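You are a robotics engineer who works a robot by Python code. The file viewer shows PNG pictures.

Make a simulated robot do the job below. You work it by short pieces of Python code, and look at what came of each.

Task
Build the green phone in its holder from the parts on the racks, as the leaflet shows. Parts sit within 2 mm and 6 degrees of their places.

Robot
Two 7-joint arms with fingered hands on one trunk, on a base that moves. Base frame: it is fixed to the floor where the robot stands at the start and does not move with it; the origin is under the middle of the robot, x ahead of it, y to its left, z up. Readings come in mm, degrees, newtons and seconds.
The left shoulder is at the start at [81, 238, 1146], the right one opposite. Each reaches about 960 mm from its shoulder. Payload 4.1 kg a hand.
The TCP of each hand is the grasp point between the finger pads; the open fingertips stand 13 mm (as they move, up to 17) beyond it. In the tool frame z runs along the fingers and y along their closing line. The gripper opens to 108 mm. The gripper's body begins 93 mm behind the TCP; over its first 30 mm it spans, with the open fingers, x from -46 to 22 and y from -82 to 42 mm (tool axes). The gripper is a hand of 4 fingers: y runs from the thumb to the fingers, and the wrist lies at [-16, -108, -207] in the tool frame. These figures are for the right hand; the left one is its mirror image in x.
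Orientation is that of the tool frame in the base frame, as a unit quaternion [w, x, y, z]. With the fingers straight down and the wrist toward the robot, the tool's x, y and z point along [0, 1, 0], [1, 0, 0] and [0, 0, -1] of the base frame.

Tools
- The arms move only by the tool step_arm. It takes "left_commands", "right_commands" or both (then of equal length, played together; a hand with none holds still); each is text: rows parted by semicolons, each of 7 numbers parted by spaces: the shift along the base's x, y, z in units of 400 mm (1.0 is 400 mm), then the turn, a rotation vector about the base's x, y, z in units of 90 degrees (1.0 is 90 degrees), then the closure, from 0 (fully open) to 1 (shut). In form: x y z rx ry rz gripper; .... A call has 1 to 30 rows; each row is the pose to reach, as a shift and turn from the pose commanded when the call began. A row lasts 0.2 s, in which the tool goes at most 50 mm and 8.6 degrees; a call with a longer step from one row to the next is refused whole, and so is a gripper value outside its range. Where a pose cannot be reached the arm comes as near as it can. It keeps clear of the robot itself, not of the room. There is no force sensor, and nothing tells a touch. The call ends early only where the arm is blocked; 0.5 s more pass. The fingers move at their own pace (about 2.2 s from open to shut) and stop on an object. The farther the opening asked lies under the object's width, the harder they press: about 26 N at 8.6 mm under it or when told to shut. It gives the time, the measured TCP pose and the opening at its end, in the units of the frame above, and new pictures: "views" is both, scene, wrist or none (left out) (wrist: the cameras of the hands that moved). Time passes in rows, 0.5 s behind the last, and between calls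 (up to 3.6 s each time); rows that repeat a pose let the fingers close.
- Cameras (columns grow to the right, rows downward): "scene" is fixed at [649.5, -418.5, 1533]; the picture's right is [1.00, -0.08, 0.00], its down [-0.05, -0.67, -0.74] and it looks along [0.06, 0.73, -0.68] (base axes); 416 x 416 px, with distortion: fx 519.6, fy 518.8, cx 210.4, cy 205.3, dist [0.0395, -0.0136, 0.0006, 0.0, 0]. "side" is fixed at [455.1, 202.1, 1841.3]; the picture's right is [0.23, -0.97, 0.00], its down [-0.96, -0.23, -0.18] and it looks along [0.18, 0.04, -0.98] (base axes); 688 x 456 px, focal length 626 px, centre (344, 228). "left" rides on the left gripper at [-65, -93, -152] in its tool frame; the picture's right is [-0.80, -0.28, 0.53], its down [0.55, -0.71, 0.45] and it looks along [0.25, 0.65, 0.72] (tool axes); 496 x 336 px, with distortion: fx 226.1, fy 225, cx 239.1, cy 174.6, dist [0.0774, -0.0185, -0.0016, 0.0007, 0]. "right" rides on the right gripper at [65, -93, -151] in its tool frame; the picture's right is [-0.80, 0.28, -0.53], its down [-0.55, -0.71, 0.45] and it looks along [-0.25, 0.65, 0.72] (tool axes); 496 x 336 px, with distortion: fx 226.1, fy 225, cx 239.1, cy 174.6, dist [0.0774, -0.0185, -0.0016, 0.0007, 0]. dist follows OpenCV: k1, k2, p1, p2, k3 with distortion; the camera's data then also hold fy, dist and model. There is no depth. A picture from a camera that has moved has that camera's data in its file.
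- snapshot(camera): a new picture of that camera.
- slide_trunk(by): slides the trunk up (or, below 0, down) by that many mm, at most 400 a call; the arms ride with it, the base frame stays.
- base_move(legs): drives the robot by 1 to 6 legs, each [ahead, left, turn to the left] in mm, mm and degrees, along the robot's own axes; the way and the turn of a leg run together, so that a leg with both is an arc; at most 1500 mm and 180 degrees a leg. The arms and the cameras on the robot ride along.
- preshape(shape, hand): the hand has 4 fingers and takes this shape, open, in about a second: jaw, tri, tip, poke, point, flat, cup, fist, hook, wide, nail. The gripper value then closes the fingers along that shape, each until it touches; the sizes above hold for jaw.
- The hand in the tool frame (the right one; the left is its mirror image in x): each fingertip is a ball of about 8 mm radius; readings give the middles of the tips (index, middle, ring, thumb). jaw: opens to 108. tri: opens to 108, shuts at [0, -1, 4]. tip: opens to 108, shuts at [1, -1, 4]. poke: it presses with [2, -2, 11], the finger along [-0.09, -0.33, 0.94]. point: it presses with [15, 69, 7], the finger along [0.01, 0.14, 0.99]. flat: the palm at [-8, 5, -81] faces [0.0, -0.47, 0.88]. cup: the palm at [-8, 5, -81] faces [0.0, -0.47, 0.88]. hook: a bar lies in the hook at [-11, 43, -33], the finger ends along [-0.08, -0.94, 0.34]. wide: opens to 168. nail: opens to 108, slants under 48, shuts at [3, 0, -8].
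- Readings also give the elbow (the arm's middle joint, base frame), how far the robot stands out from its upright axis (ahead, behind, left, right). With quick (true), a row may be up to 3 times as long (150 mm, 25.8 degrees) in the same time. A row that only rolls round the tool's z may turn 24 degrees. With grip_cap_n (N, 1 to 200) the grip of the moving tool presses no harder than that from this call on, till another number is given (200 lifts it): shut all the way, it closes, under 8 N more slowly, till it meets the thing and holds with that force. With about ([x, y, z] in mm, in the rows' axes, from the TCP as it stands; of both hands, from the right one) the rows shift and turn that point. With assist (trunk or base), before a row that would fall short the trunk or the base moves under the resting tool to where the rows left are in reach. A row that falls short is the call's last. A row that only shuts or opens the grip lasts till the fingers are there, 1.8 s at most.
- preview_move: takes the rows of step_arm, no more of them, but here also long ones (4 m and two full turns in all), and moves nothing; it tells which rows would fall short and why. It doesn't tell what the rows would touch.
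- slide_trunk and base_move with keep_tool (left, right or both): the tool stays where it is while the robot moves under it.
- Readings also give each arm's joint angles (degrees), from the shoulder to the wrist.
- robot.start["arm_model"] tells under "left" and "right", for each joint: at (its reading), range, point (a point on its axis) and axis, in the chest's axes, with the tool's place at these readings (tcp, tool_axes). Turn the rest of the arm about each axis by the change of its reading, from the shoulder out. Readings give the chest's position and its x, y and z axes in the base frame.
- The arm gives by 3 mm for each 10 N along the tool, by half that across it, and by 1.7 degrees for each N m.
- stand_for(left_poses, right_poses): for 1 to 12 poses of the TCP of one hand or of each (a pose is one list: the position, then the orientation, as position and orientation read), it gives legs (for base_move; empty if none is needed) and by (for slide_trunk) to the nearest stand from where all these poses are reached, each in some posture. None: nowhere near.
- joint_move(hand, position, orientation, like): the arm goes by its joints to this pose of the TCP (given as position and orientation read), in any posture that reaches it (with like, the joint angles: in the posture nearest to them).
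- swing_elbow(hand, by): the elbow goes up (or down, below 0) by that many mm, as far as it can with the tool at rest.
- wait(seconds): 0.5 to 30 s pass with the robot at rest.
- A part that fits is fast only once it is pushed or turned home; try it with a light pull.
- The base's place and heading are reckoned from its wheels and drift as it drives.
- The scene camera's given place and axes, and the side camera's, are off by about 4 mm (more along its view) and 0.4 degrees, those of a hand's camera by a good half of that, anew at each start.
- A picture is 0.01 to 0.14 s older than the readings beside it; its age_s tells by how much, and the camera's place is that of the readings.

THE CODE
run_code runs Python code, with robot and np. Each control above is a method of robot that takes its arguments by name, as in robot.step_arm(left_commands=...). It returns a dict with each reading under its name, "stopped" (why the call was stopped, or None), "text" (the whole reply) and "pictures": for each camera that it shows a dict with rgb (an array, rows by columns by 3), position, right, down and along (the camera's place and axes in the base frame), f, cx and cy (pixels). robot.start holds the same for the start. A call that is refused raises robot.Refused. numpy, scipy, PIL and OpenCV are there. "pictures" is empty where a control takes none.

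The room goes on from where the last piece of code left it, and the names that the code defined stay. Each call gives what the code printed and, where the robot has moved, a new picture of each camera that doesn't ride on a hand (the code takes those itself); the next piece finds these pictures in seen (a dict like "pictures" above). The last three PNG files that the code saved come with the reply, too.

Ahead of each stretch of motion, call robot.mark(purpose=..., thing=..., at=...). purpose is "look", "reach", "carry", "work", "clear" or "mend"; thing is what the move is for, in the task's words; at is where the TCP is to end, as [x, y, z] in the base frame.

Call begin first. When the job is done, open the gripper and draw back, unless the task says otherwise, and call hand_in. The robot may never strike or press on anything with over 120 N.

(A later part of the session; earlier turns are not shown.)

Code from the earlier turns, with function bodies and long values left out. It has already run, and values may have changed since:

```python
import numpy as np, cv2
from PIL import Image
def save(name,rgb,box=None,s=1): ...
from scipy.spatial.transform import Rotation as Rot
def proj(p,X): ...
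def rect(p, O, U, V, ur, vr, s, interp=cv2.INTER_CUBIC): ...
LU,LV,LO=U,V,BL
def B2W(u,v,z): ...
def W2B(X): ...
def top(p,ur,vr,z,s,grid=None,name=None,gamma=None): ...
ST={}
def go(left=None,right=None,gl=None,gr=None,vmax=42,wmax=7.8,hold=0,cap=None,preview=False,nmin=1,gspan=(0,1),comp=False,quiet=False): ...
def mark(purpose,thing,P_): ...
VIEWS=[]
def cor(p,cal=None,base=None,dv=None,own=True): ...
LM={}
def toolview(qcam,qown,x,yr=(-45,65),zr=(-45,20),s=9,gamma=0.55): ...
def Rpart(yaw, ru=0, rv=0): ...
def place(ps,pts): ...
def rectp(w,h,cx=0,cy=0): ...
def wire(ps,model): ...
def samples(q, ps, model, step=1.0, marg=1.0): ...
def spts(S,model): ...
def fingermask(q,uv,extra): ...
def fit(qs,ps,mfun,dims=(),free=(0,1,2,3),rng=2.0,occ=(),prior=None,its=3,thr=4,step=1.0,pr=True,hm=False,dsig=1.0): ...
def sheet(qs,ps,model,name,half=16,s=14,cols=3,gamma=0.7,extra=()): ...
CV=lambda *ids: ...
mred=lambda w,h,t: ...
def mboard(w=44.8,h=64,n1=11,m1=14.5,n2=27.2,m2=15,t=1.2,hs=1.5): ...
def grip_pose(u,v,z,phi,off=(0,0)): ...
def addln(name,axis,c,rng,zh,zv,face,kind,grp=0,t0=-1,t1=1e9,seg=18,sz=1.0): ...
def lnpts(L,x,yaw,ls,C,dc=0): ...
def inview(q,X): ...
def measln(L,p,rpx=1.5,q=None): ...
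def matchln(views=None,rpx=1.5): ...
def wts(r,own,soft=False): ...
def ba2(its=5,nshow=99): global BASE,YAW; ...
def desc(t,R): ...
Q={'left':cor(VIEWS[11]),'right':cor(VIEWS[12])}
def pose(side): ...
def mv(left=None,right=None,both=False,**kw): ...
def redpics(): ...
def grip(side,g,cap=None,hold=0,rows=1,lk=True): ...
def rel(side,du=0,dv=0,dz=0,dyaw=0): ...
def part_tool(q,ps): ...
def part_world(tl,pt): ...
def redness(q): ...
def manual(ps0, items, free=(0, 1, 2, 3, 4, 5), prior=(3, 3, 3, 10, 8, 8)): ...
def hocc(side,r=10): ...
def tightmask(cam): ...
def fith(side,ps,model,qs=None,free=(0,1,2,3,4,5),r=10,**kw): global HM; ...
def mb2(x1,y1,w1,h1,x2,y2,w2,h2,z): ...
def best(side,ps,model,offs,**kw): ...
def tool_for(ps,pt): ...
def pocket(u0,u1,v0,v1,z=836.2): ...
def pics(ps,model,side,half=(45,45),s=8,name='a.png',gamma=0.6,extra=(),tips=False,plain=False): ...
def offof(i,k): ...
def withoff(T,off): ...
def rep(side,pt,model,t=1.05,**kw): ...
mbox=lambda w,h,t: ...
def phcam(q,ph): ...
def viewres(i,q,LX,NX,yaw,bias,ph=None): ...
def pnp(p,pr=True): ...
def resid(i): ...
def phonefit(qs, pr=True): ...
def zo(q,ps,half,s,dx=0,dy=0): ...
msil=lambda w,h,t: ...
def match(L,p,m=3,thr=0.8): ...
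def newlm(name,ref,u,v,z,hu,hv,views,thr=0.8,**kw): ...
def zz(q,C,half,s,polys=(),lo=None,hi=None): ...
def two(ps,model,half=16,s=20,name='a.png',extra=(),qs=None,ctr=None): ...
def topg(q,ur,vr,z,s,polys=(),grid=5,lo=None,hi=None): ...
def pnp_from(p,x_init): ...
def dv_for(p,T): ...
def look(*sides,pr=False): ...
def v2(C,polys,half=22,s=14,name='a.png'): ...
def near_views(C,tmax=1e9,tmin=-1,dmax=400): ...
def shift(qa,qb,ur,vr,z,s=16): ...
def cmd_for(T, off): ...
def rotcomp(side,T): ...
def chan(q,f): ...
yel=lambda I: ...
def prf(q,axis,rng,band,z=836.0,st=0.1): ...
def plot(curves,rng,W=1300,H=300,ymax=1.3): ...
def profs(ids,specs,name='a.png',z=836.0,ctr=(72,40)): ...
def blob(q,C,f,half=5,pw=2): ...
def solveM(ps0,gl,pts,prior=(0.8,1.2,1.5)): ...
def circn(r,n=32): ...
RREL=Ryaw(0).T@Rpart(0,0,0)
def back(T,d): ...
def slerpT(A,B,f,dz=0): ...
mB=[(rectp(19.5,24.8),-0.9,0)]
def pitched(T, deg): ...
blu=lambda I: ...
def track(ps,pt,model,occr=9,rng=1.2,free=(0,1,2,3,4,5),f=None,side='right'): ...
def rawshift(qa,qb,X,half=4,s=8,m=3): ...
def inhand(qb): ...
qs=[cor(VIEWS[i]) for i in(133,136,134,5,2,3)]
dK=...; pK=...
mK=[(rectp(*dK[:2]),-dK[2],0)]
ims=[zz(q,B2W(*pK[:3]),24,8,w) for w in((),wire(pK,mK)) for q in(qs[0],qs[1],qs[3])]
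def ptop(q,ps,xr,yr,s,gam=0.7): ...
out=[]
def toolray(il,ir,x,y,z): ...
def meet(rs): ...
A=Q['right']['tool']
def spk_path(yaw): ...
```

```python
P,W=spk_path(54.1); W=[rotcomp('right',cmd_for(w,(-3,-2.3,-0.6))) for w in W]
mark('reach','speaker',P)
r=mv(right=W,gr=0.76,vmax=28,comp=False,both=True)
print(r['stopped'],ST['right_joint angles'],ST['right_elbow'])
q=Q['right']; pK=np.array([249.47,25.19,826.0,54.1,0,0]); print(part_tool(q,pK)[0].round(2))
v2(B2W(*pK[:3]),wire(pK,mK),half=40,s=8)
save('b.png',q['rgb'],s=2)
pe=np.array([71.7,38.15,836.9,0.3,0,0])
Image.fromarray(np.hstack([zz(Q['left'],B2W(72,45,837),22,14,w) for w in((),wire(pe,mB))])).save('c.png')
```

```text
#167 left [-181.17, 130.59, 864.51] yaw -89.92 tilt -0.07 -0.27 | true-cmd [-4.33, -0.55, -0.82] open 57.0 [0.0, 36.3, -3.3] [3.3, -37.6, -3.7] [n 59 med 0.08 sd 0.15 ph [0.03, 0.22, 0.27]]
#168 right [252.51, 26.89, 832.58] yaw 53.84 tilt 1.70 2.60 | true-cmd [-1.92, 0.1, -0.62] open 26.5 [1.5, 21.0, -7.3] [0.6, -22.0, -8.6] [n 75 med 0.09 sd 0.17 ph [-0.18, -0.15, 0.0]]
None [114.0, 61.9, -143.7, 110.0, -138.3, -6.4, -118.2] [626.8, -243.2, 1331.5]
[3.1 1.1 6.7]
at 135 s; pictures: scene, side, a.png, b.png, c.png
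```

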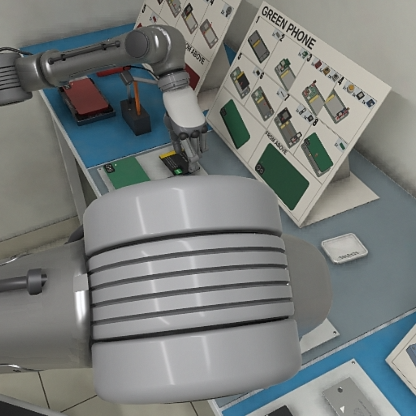

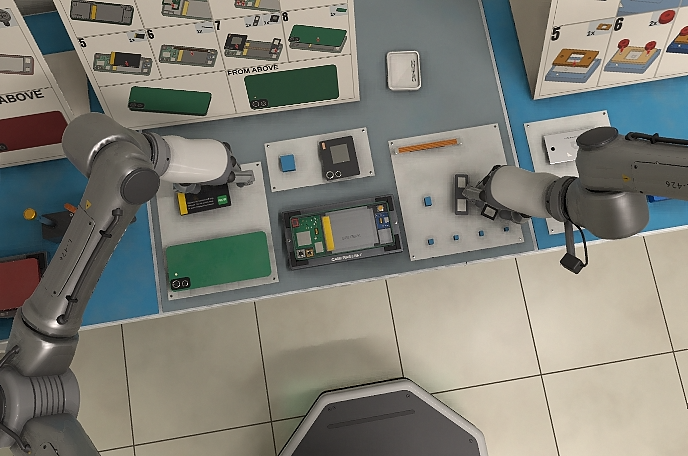

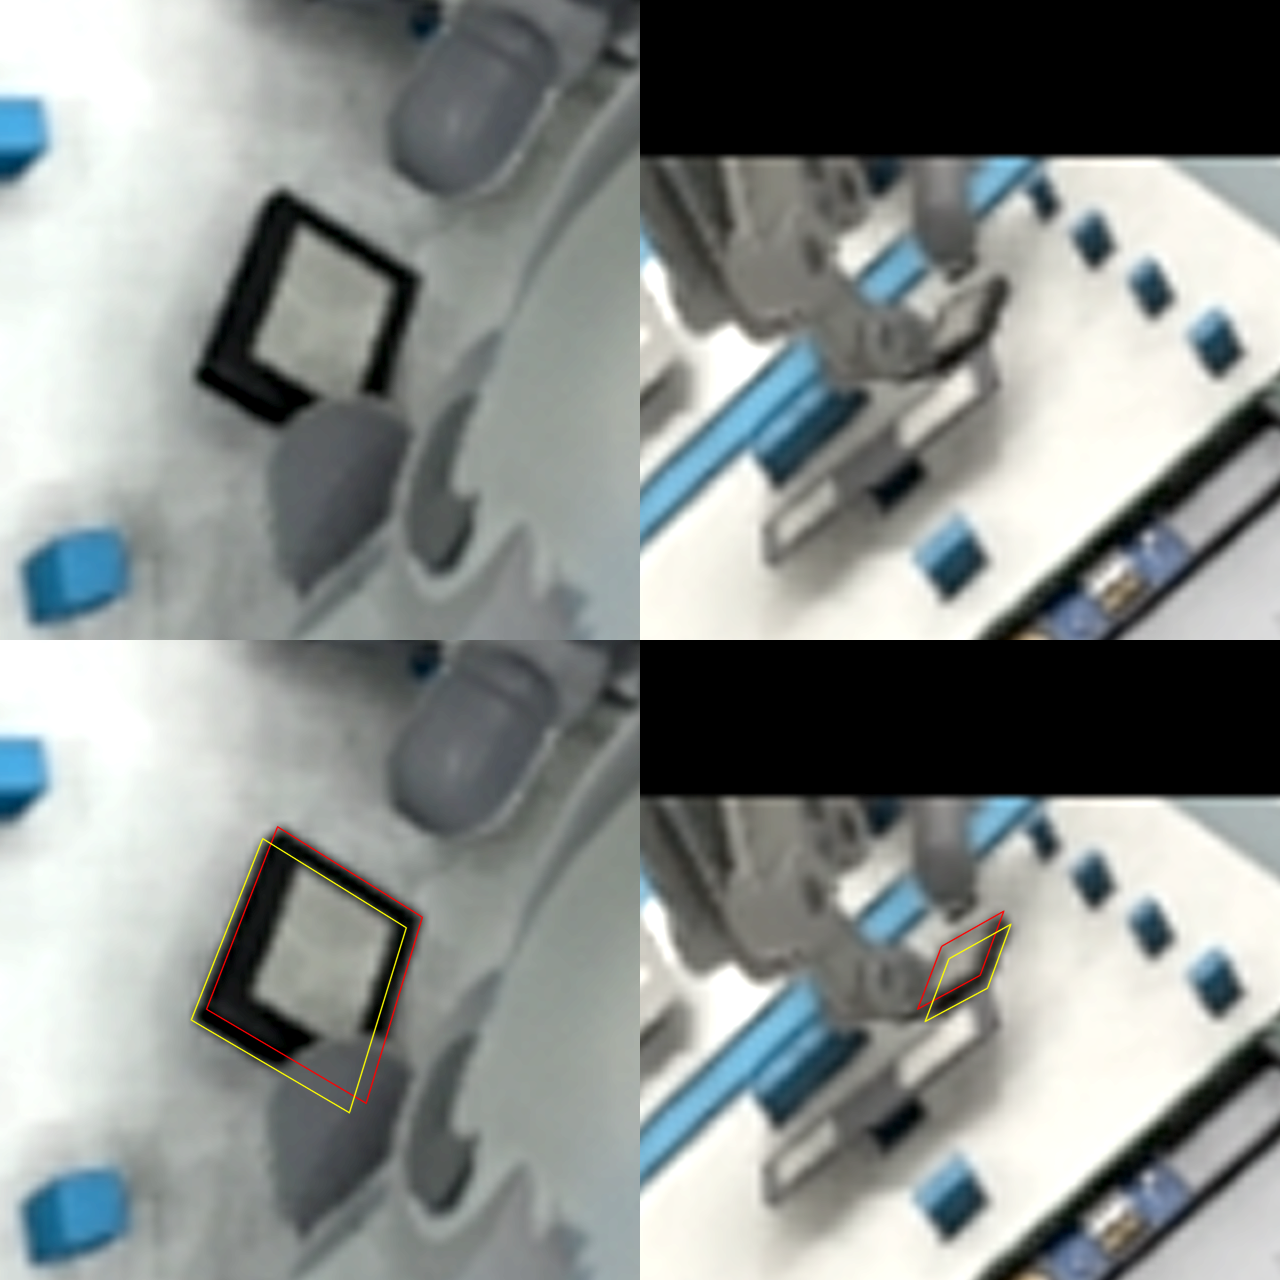

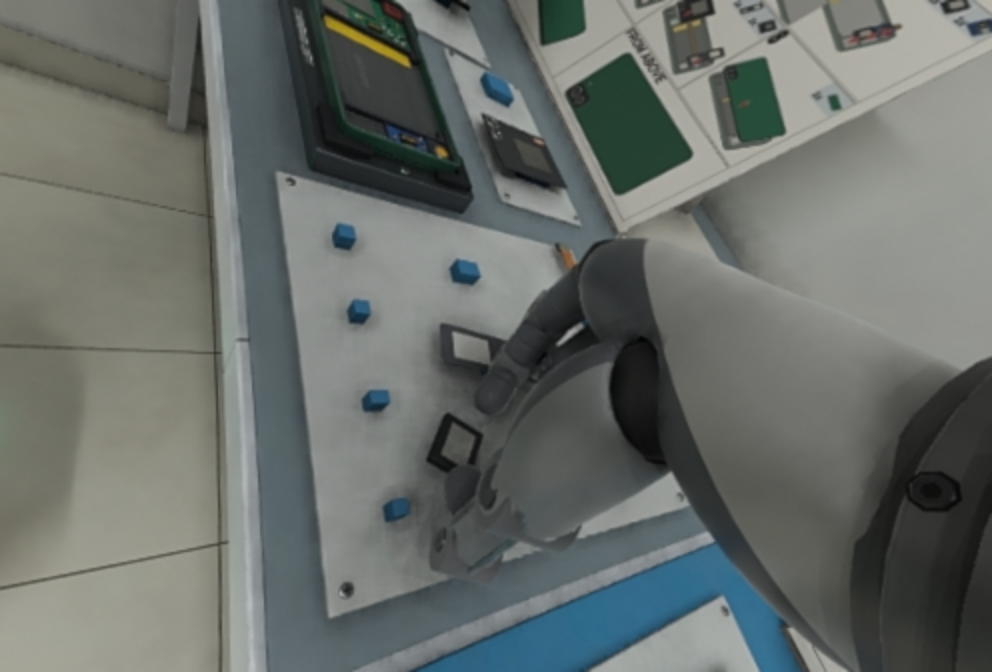

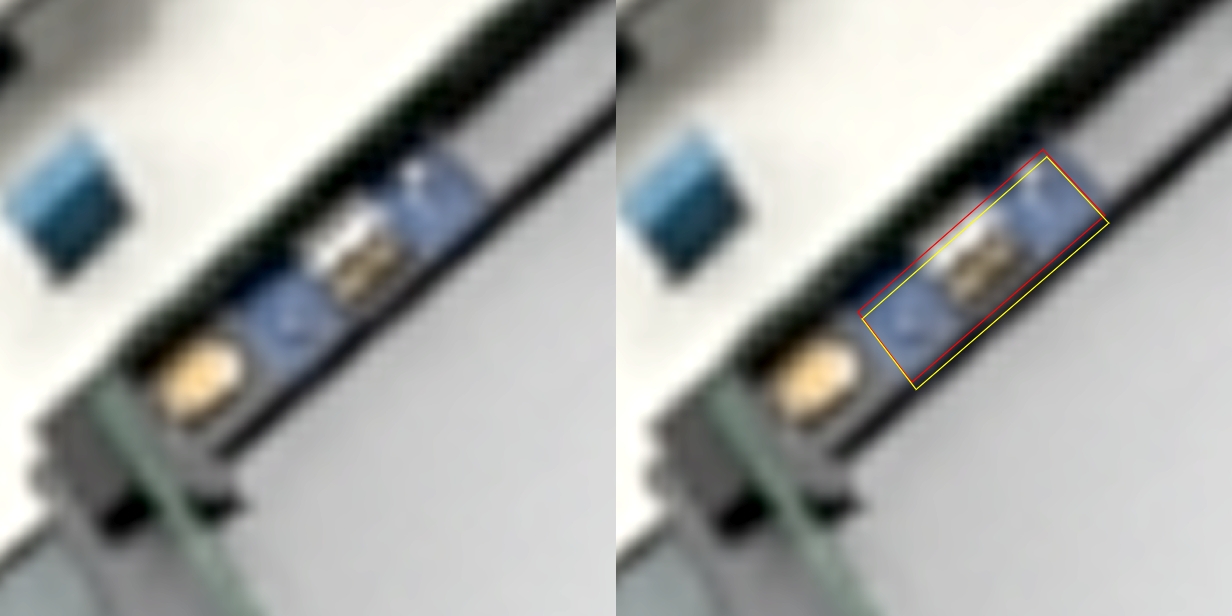

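```python
P=pitched(grip_pose(249.35,25.1,825.5,54.1,(0.7,2.0)),3.0)
r=mv(right=[(P[0]+[0,0,5],P[1]),P],vmax=5,both=True)
q=Q['right']; print(part_tool(q,pK)[0].round(2))
v2(B2W(*pK[:3]),wire(pK,mK),half=40,s=8)
```

```text
#169 left [-181.19, 130.05, 864.83] yaw -89.88 tilt -0.06 -0.26 | true-cmd [-4.34, -1.09, -0.49] open 57.0 [0.0, 36.3, -3.3] [3.3, -37.6, -3.7] [n 62 med 0.09 sd 0.14 ph [0.03, 0.17, 0.25]]
#170 right [252.5, 23.07, 825.72] yaw 53.83 tilt 1.77 2.67 | true-cmd [-0.81, -1.33, -0.4] open 27.0 [1.0, 21.1, -7.2] [-0.5, -21.8, -9.1] [n 71 med 0.08 sd 0.18 ph [0.01, -0.15, -0.01]]
[ 0.1  3.7 -0.1]
at 137 s; pictures: scene, side, a.png
```

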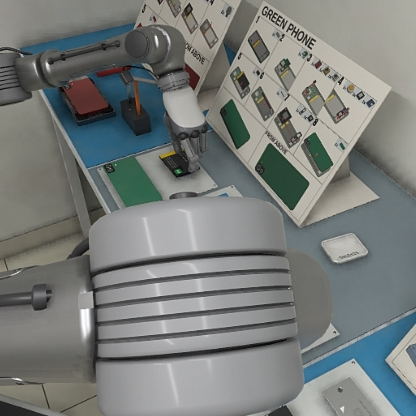

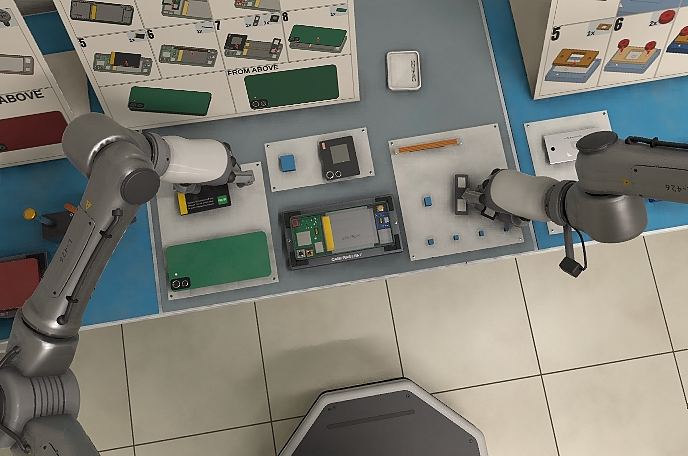

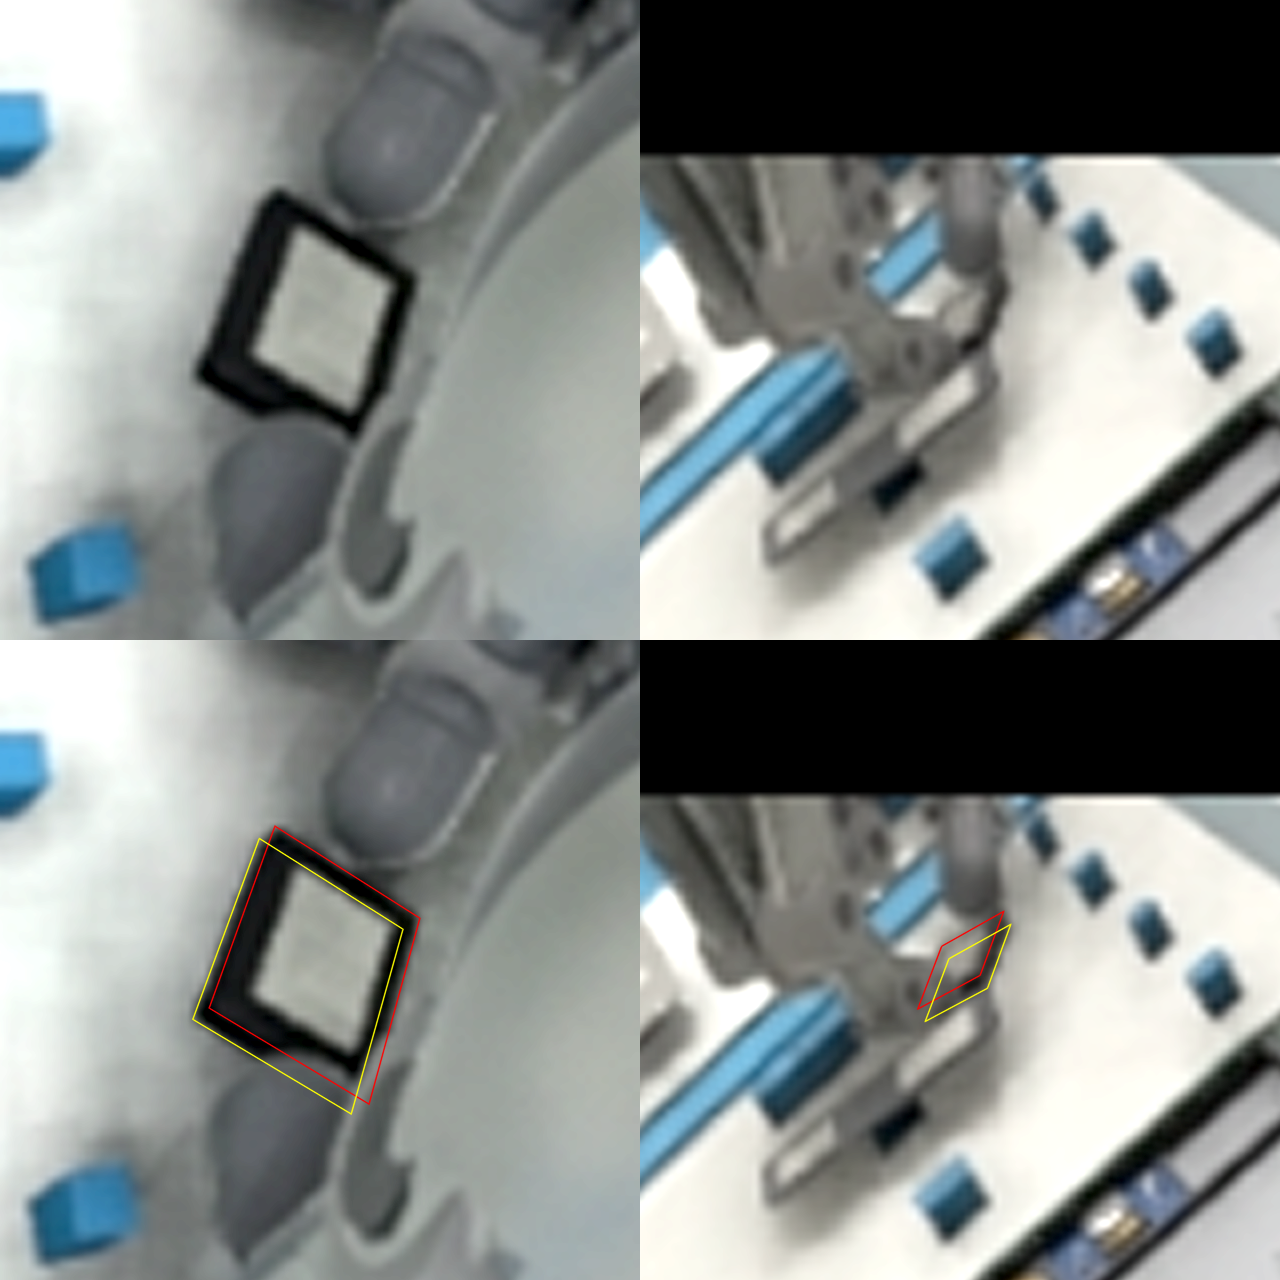

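```python
r=grip('right',1.0,cap=5.0,lk=False); look('right'); q=Q['right']
im1=np.hstack([zz(q,B2W(*pK[:3]),28,11,w) for w in((),wire(pK,mK))])
LM['spk']['t1']=ST['clock']-2
ptK=part_tool(q,pK)
mark('carry','speaker',B2W(72.5,10,846))
r=mv(right=[rel('right',0,0,26)],vmax=8,comp=False,both=True)
q=Q['right']; psK=part_world(q['tool'],ptK); print(psK.round(2))
im2=np.hstack([zz(q,B2W(*psK[:3]),28,11,w) for w in((),wire(psK,mK))])
Image.fromarray(np.vstack([im1,im2])).save('a.png')
```

```text
#171 right [252.61, 23.62, 826.27] yaw 53.82 tilt 1.79 2.71 | true-cmd [-0.69, -0.78, 0.15] open 17.7 [1.5, 15.8, -6.9] [0.6, -18.4, -9.2] [n 74 med 0.07 sd 0.18 ph [0.09, -0.15, -0.0]]
#172 left [-181.0, 130.63, 864.54] yaw -89.92 tilt -0.07 -0.27 | true-cmd [-4.15, -0.5, -0.79] open 57.0 [0.0, 36.3, -3.3] [3.3, -37.6, -3.7] [n 61 med 0.08 sd 0.15 ph [0.01, 0.23, 0.28]]
#173 right [252.04, 21.79, 850.24] yaw 53.79 tilt 1.79 2.66 | true-cmd [-1.27, -2.61, -1.88] open 17.4 [1.9, 15.7, -7.6] [0.7, -18.0, -8.9] [n 76 med 0.08 sd 0.20 ph [0.04, -0.08, 0.03]]
[248.9  23.4 850.   54.1  -0.   -0.1]
at 139 s; pictures: scene, side, a.png
```

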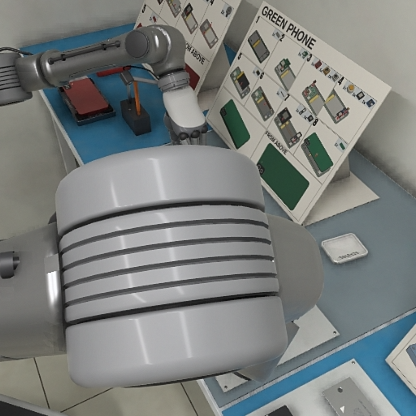

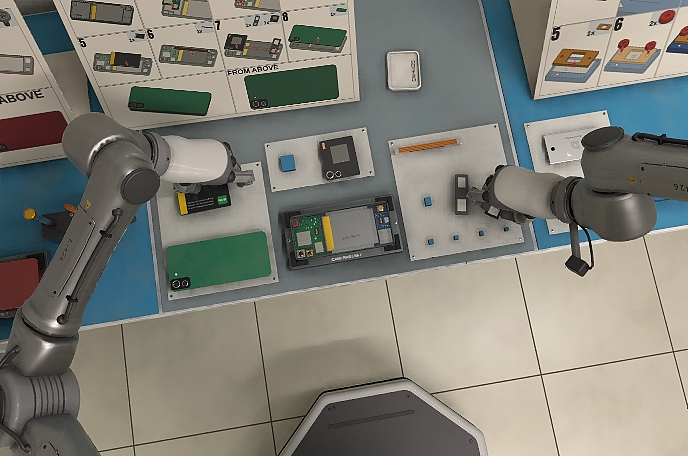

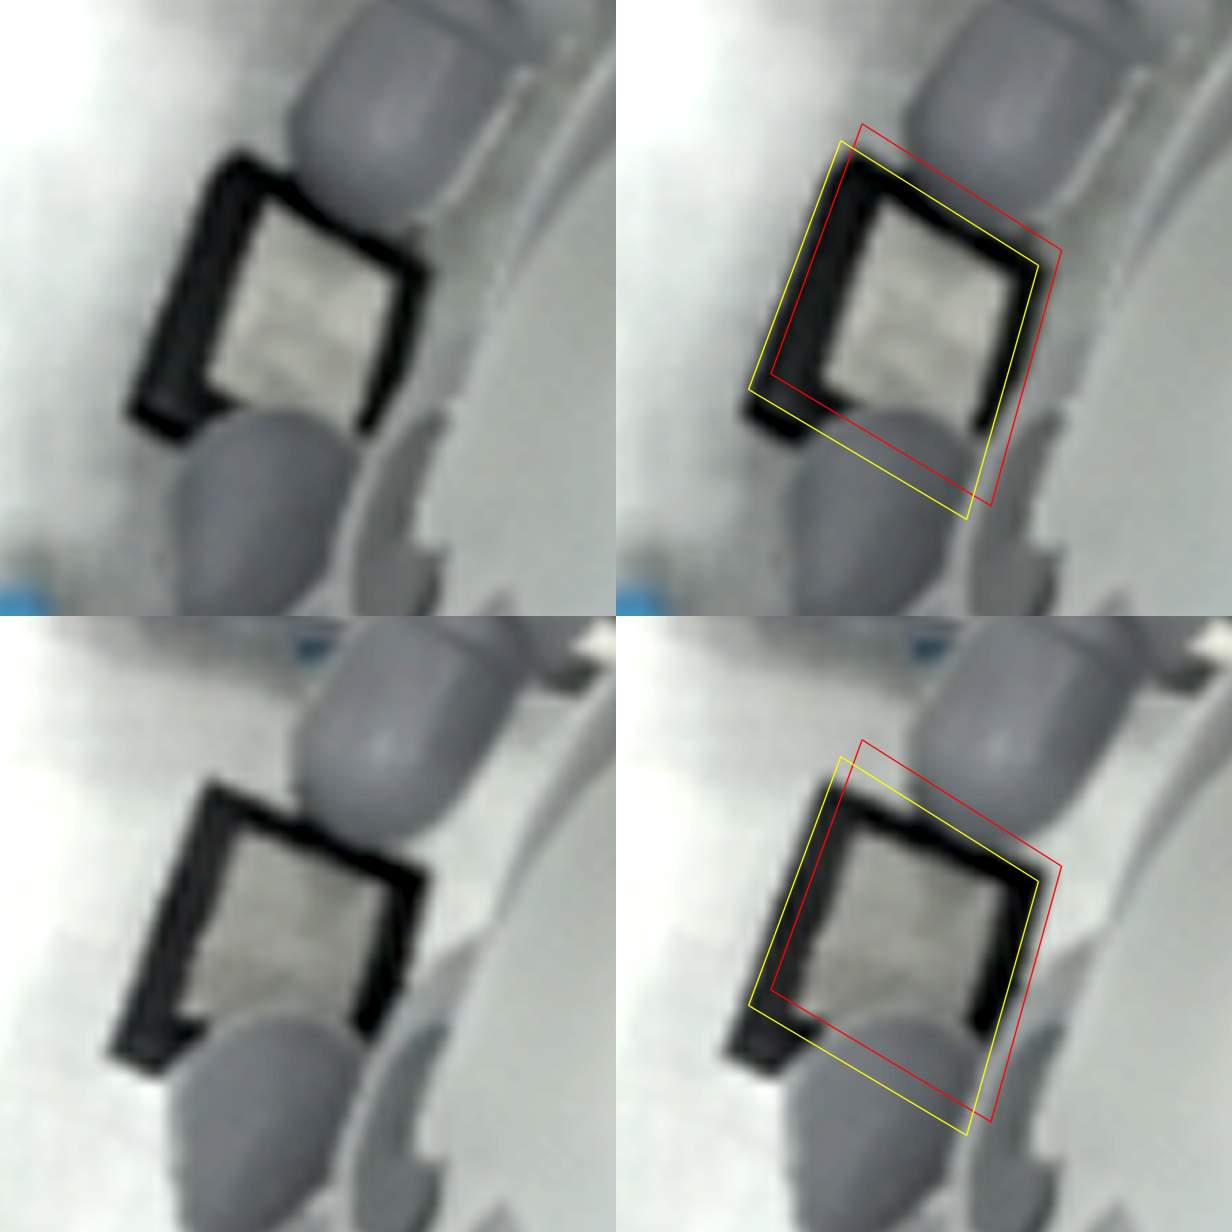

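```python
qs=[cor(VIEWS[i]) for i in(133,136,168,170,5)]
mKf=lambda w,h,t,mw,mh,mz:[(rectp(w,h),-t,0),(rectp(mw,mh),mz,mz)]
pK0,dK=fit(qs[:2]+qs[4:]+[cor(VIEWS[2])],[249.47,25.19,825.6,54.1,0,0],mKf,dims=[19.6,23.4,3.3,13,17,0.6],free=(0,1,2,3),rng=1.2,dsig=0.7)
mK=mKf(*dK)
R_,L_=Q['right'],Q['left']
zr=zo(R_,psK,(28,28),11,dy=616)
a,b,t_,ma,mb,mz=dK[0]/2,dK[1]/2,dK[2],dK[3]/2,dK[4]/2,dK[5]
items=[(R_,[-a,b,0],zr(209,777)),(R_,[a,b,0],zr(432,873)),(R_,[-a,-b,-t_],zr(107,1054)),(R_,[-ma,mb,mz],zr(240,828)),(R_,[ma,mb,mz],zr(388,886)),(R_,[-ma,-mb,mz],zr(183,1014)),(R_,[[ma,mb,mz],[ma,-mb,mz]],zr(355,1015))]
p=manual(psK,items,prior=(3,3,2,10,25,25))
p=fith('right',p,mK,r=8.5,rng=1.2,prior=[2,2,2,5,8,8])
print(part_tool(R_,p)[0].round(2), np.degrees(Rot.from_matrix(RREL.T@part_tool(R_,p)[1]).as_rotvec()).round(1))
v2(B2W(*psK[:3]),wire(p,mK),half=24,s=13)
```

```text
pose [249.5, 25.11, 826.27, 53.98, 0.0, 0.0] dims [19.51, 23.42, 3.37, 12.55, 16.44, 0.82] sd [0.04, 0.09, 0.19, 0.21, 0.21, 0.09, 0.32, 0.08, 0.09, 0.16] | n,med px [(133, 132, 0.13), (136, 132, 0.01), (5, 132, 0.12), (2, 132, 0.13)]
manual [250.41, 21.71, 848.45, 56.49, 10.29, -5.11] res [-0.2, -0.2, 0.2, -0.0, 0.1, 0.8, 0.2, -0.6, -0.1, 0.5, -0.0, -0.7, 0.0]
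pose [250.06, 22.31, 847.36, 55.77, 12.3, -5.86] dims [] sd [0.06, 0.07, 0.08, 0.35, 0.61, 0.59] | n,med px [(172, 68, 0.18), (173, 84, 0.12)]
[0.7 1.7 3. ] [ -0.9 -13.5   2.3]
at 139 s; pictures: a.png
```

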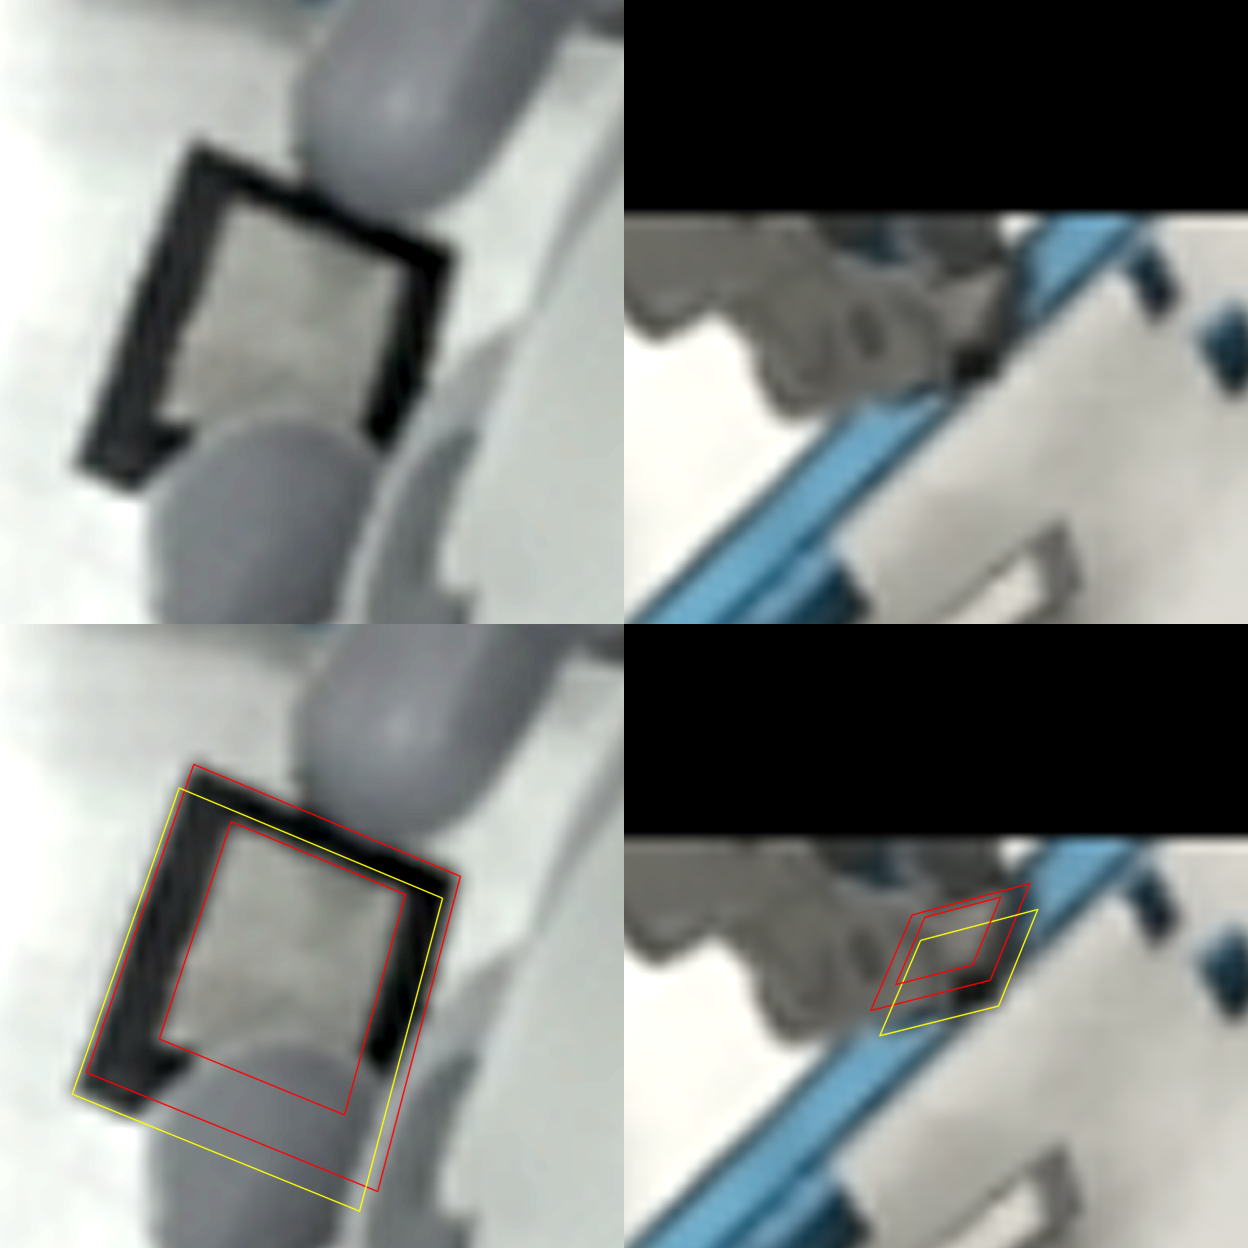

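```python
pK=np.array([250.2,22.05,847.8,56.0,11.6,-5.6]); ptK=part_tool(Q['right'],pK)
T1=tool_for([71.8,11.8,848,0.3,-5,0],ptK); A=Q['right']['tool']; print(desc(*T1))
W=[slerpT(A,T1,0.12,10),slerpT(A,T1,0.5,18),slerpT(A,T1,0.9,12),slerpT(A,T1,1,5),T1]
W=[rotcomp('right',cmd_for(w,(-2.3,-1.9,-0.6))) for w in W]
go(right=W,vmax=24,wmax=6,preview=True)
r=mv(right=W,vmax=24,wmax=6,both=True,comp=False)
print(r['stopped'],ST['right_joint angles'],ST['right_elbow'])
psK,p=track(pK,ptK,mK,occr=8.5)
v2(B2W(*psK[:3]),wire(p,mK)+[pocket(61.6,82.25,-0.55,24.0,837.4)],half=26,s=12)
```

```text
[73.15, 10.42, 850.38] yaw -2.36 tilt -3.65 12.74
13 rows every row is in reach
right fingertips at the last pose, as now bent (base frame): [[653.0, 183.0, 858.0], [648.0, 158.0, 908.0], [653.0, 139.0, 913.0], [623.0, 170.0, 861.0]]
#174 left [-180.85, 130.44, 864.63] yaw -89.87 tilt -0.05 -0.23 | true-cmd [-4.0, -0.7, -0.69] open 57.0 [0.0, 36.3, -3.3] [3.3, -37.6, -3.7] [n 53 med 0.07 sd 0.15 ph [0.06, -0.15, 0.09]]
#175 right [73.53, 10.07, 850.92] yaw -2.12 tilt -3.88 12.55 | true-cmd [-1.91, -2.25, -0.07] open 17.3 [2.1, 16.2, -6.3] [0.7, -18.0, -8.9] [n 46 med 0.06 sd 0.17 ph [-0.22, -0.15, 0.12]]
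None [98.7, 48.5, -103.6, 119.6, -128.1, 56.9, -64.6] [666.8, -157.7, 1257.6]
pred [72.19, 11.44, 848.53, 0.55, -5.17, -0.2]
pose [72.13, 11.45, 848.62, 0.74, -4.32, -5.27] dims [] sd [0.05, 0.06, 0.08, 0.48, 0.74, 0.53] | n,med px [(175, 79, 0.14), (174, 103, 0.13)]
at 142 s; pictures: scene, side, a.png
```

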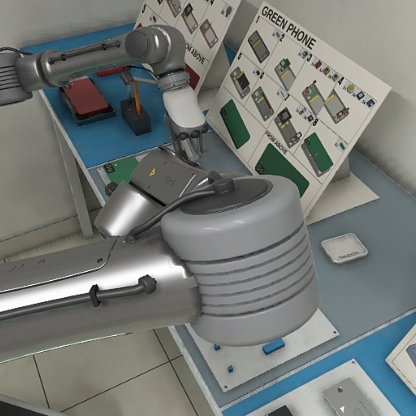

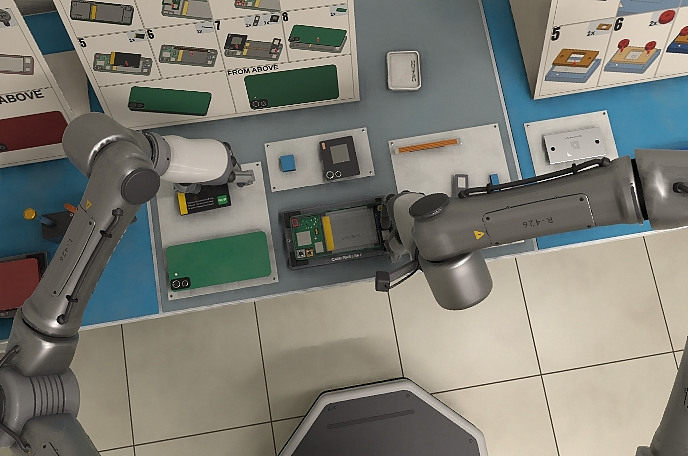

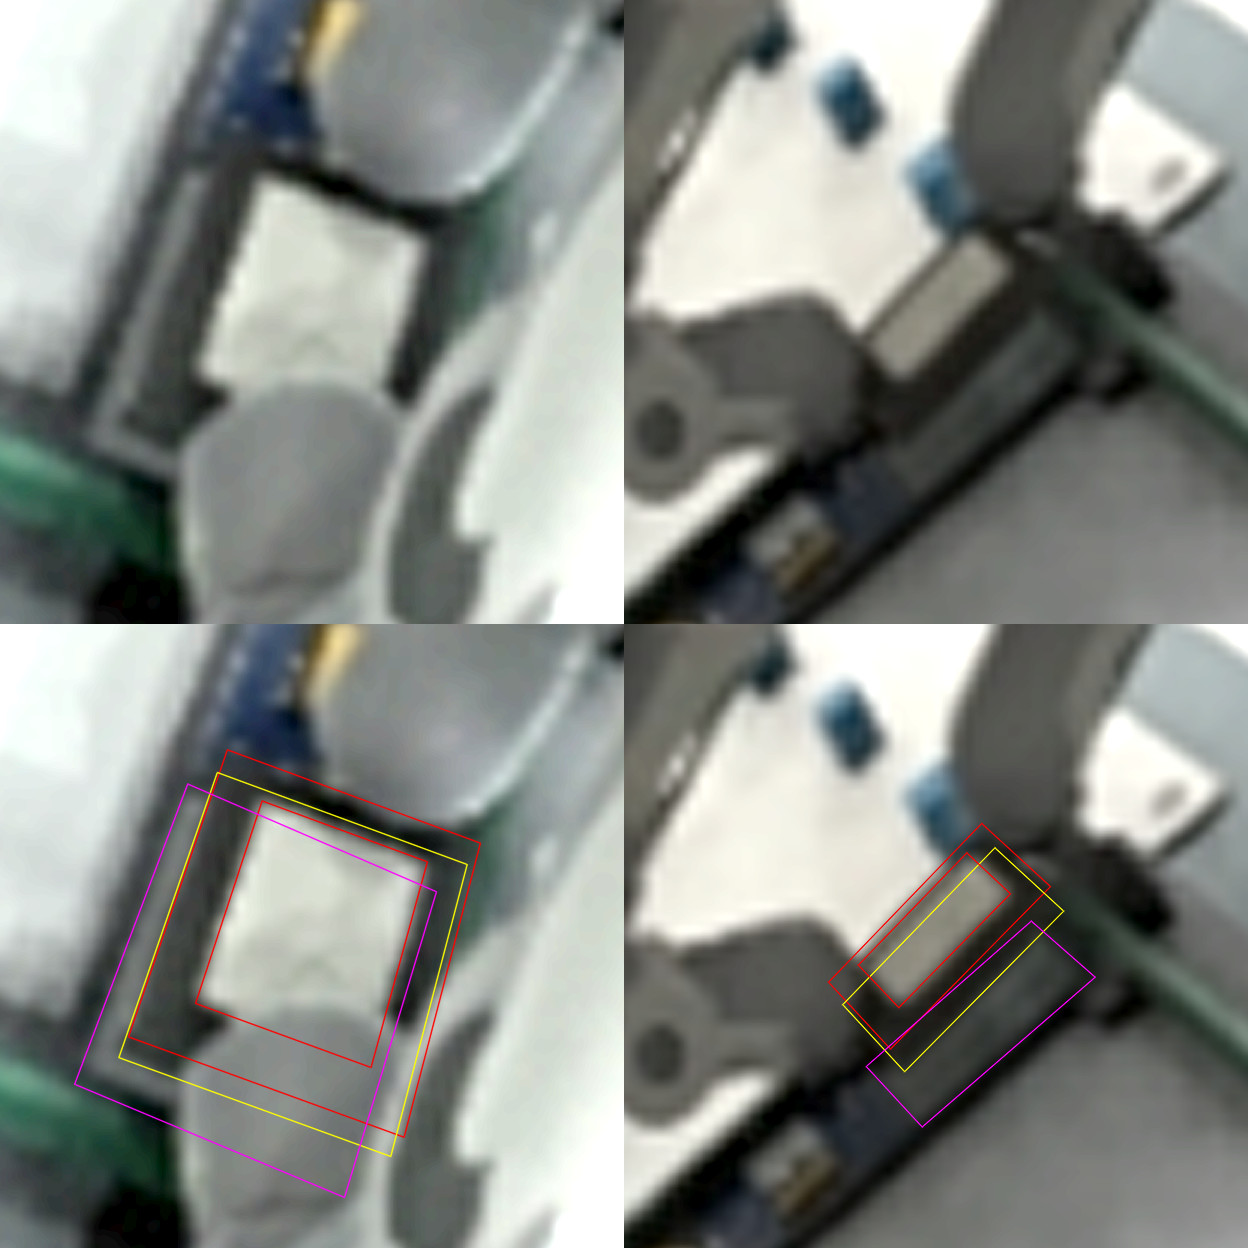

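```python
pK=p.copy(); ptK=part_tool(Q['right'],pK)
r=mv(right=[rel('right',-0.7,0.6,-4.6)],comp=False,both=True,vmax=3,nmin=2)
psK,p=track(pK,ptK,mK,occr=8.5)
def bott(p,m): return np.array([W2B(x) for x in place(p,[(x,y,m[0][1]) for x,y in m[0][0]])])
print(bott(p,mK).round(1),bott(p,mK).mean(0).round(2))
v2(B2W(*psK[:3]),wire(p,mK)+[pocket(61.6,82.25,-0.55,24.0,837.4)],half=26,s=12)
```

```text
#176 left [-180.83, 130.48, 864.53] yaw -89.90 tilt -0.02 -0.27 | true-cmd [-3.98, -0.66, -0.79] open 57.0 [0.0, 36.3, -3.3] [3.3, -37.6, -3.7] [n 53 med 0.10 sd 0.15 ph [-0.03, -0.15, 0.04]]
#177 right [73.76, 11.15, 847.65] yaw -2.05 tilt -3.81 12.48 | true-cmd [-0.99, -1.77, 1.27] open 17.3 [2.1, 16.2, -6.3] [1.1, -16.6, -8.7] [n 43 med 0.06 sd 0.20 ph [-0.22, -0.15, 0.07]]
pred [72.35, 12.53, 845.36, 0.81, -4.24, -5.34]
pose [72.15, 12.87, 844.05, 1.61, -7.23, -16.16] dims [] sd [0.05, 0.06, 0.08, 0.47, 0.79, 0.64] | n,med px [(177, 74, 0.12), (176, 89, 0.13)]
[[ 63.8   0.4 839.7]
 [ 82.6   1.3 845.1]
 [ 82.3  24.5 842. ]
 [ 63.6  23.6 836.6]] [ 73.1  12.4 840.8]
at 143 s; pictures: scene, side, a.png
```

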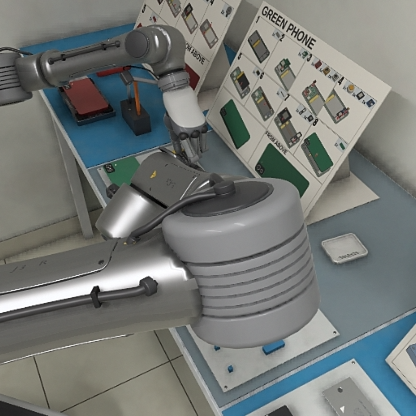

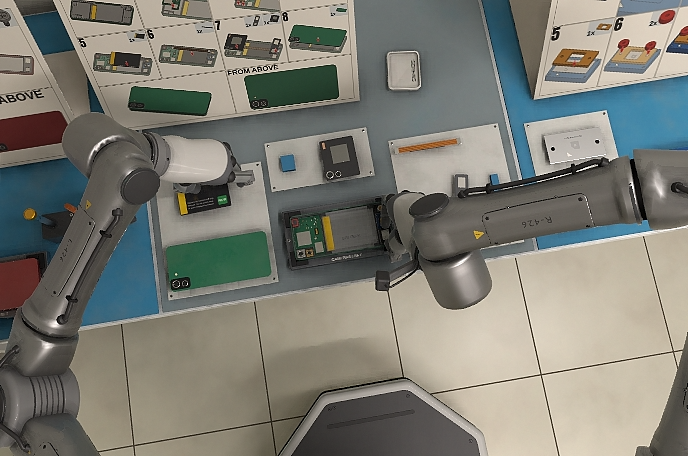

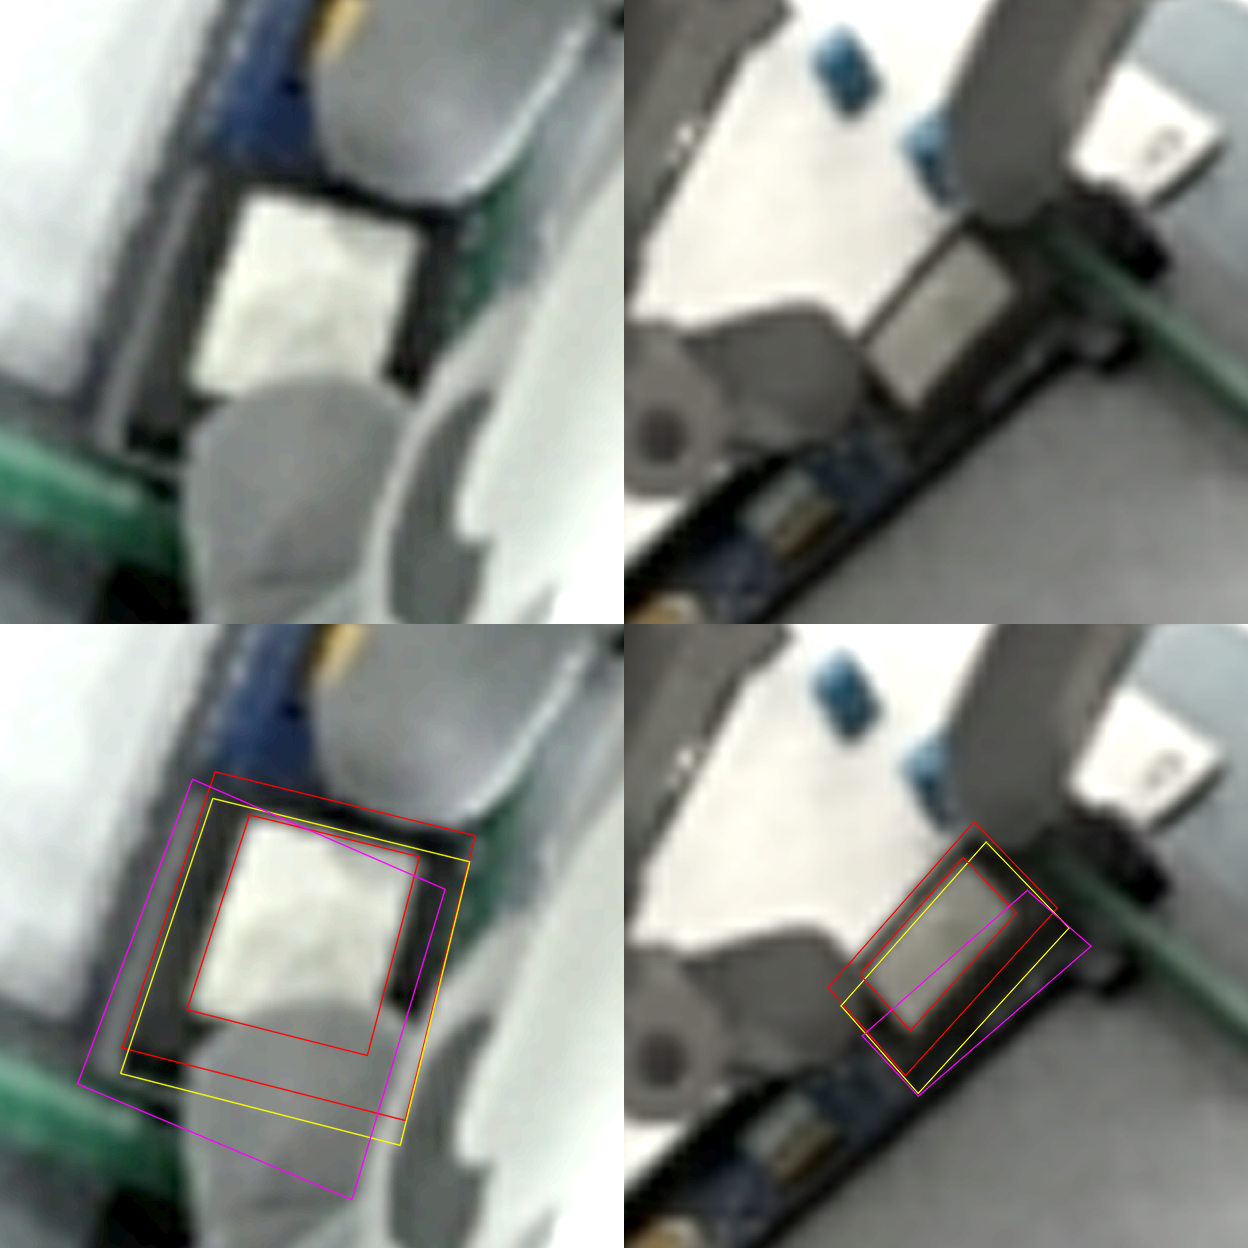

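```python
pK=p.copy(); ptK=part_tool(Q['right'],pK)
r=mv(right=[rel('right',-2.0,-0.3,0.8)],comp=False,both=True,vmax=3,nmin=2)
psK,p=track(pK,ptK,mK,occr=8.5)
print(bott(p,mK).round(1),bott(p,mK).mean(0).round(2))
v2(B2W(*psK[:3]),wire(p,mK)+[pocket(61.6,82.25,-0.55,24.0,837.4)],half=26,s=12)
```

```text
#178 left [-180.59, 130.72, 864.3] yaw -89.92 tilt -0.04 -0.28 | true-cmd [-3.74, -0.42, -1.02] open 57.0 [0.0, 36.3, -3.3] [3.3, -37.6, -3.7] [n 57 med 0.10 sd 0.14 ph [-0.15, -0.15, 0.03]]
#179 right [72.28, 11.33, 845.68] yaw -2.04 tilt -3.85 12.46 | true-cmd [-0.46, -1.28, -1.5] open 17.4 [2.2, 15.4, -7.4] [1.0, -18.2, -9.0] [n 46 med 0.07 sd 0.19 ph [-0.28, -0.15, 0.08]]
pred [70.68, 13.06, 842.08, 1.62, -7.26, -16.19]
pose [71.3, 12.73, 842.48, 0.72, -6.17, -11.99] dims [] sd [0.06, 0.08, 0.09, 0.59, 0.89, 0.66] | n,med px [(179, 55, 0.15), (178, 72, 0.13)]
[[ 62.5   0.5 838.5]
 [ 81.6   1.  842.5]
 [ 81.5  24.2 839.9]
 [ 62.4  23.8 835.9]] [ 72.   12.4 839.2]
at 144 s; pictures: scene, side, a.png
```

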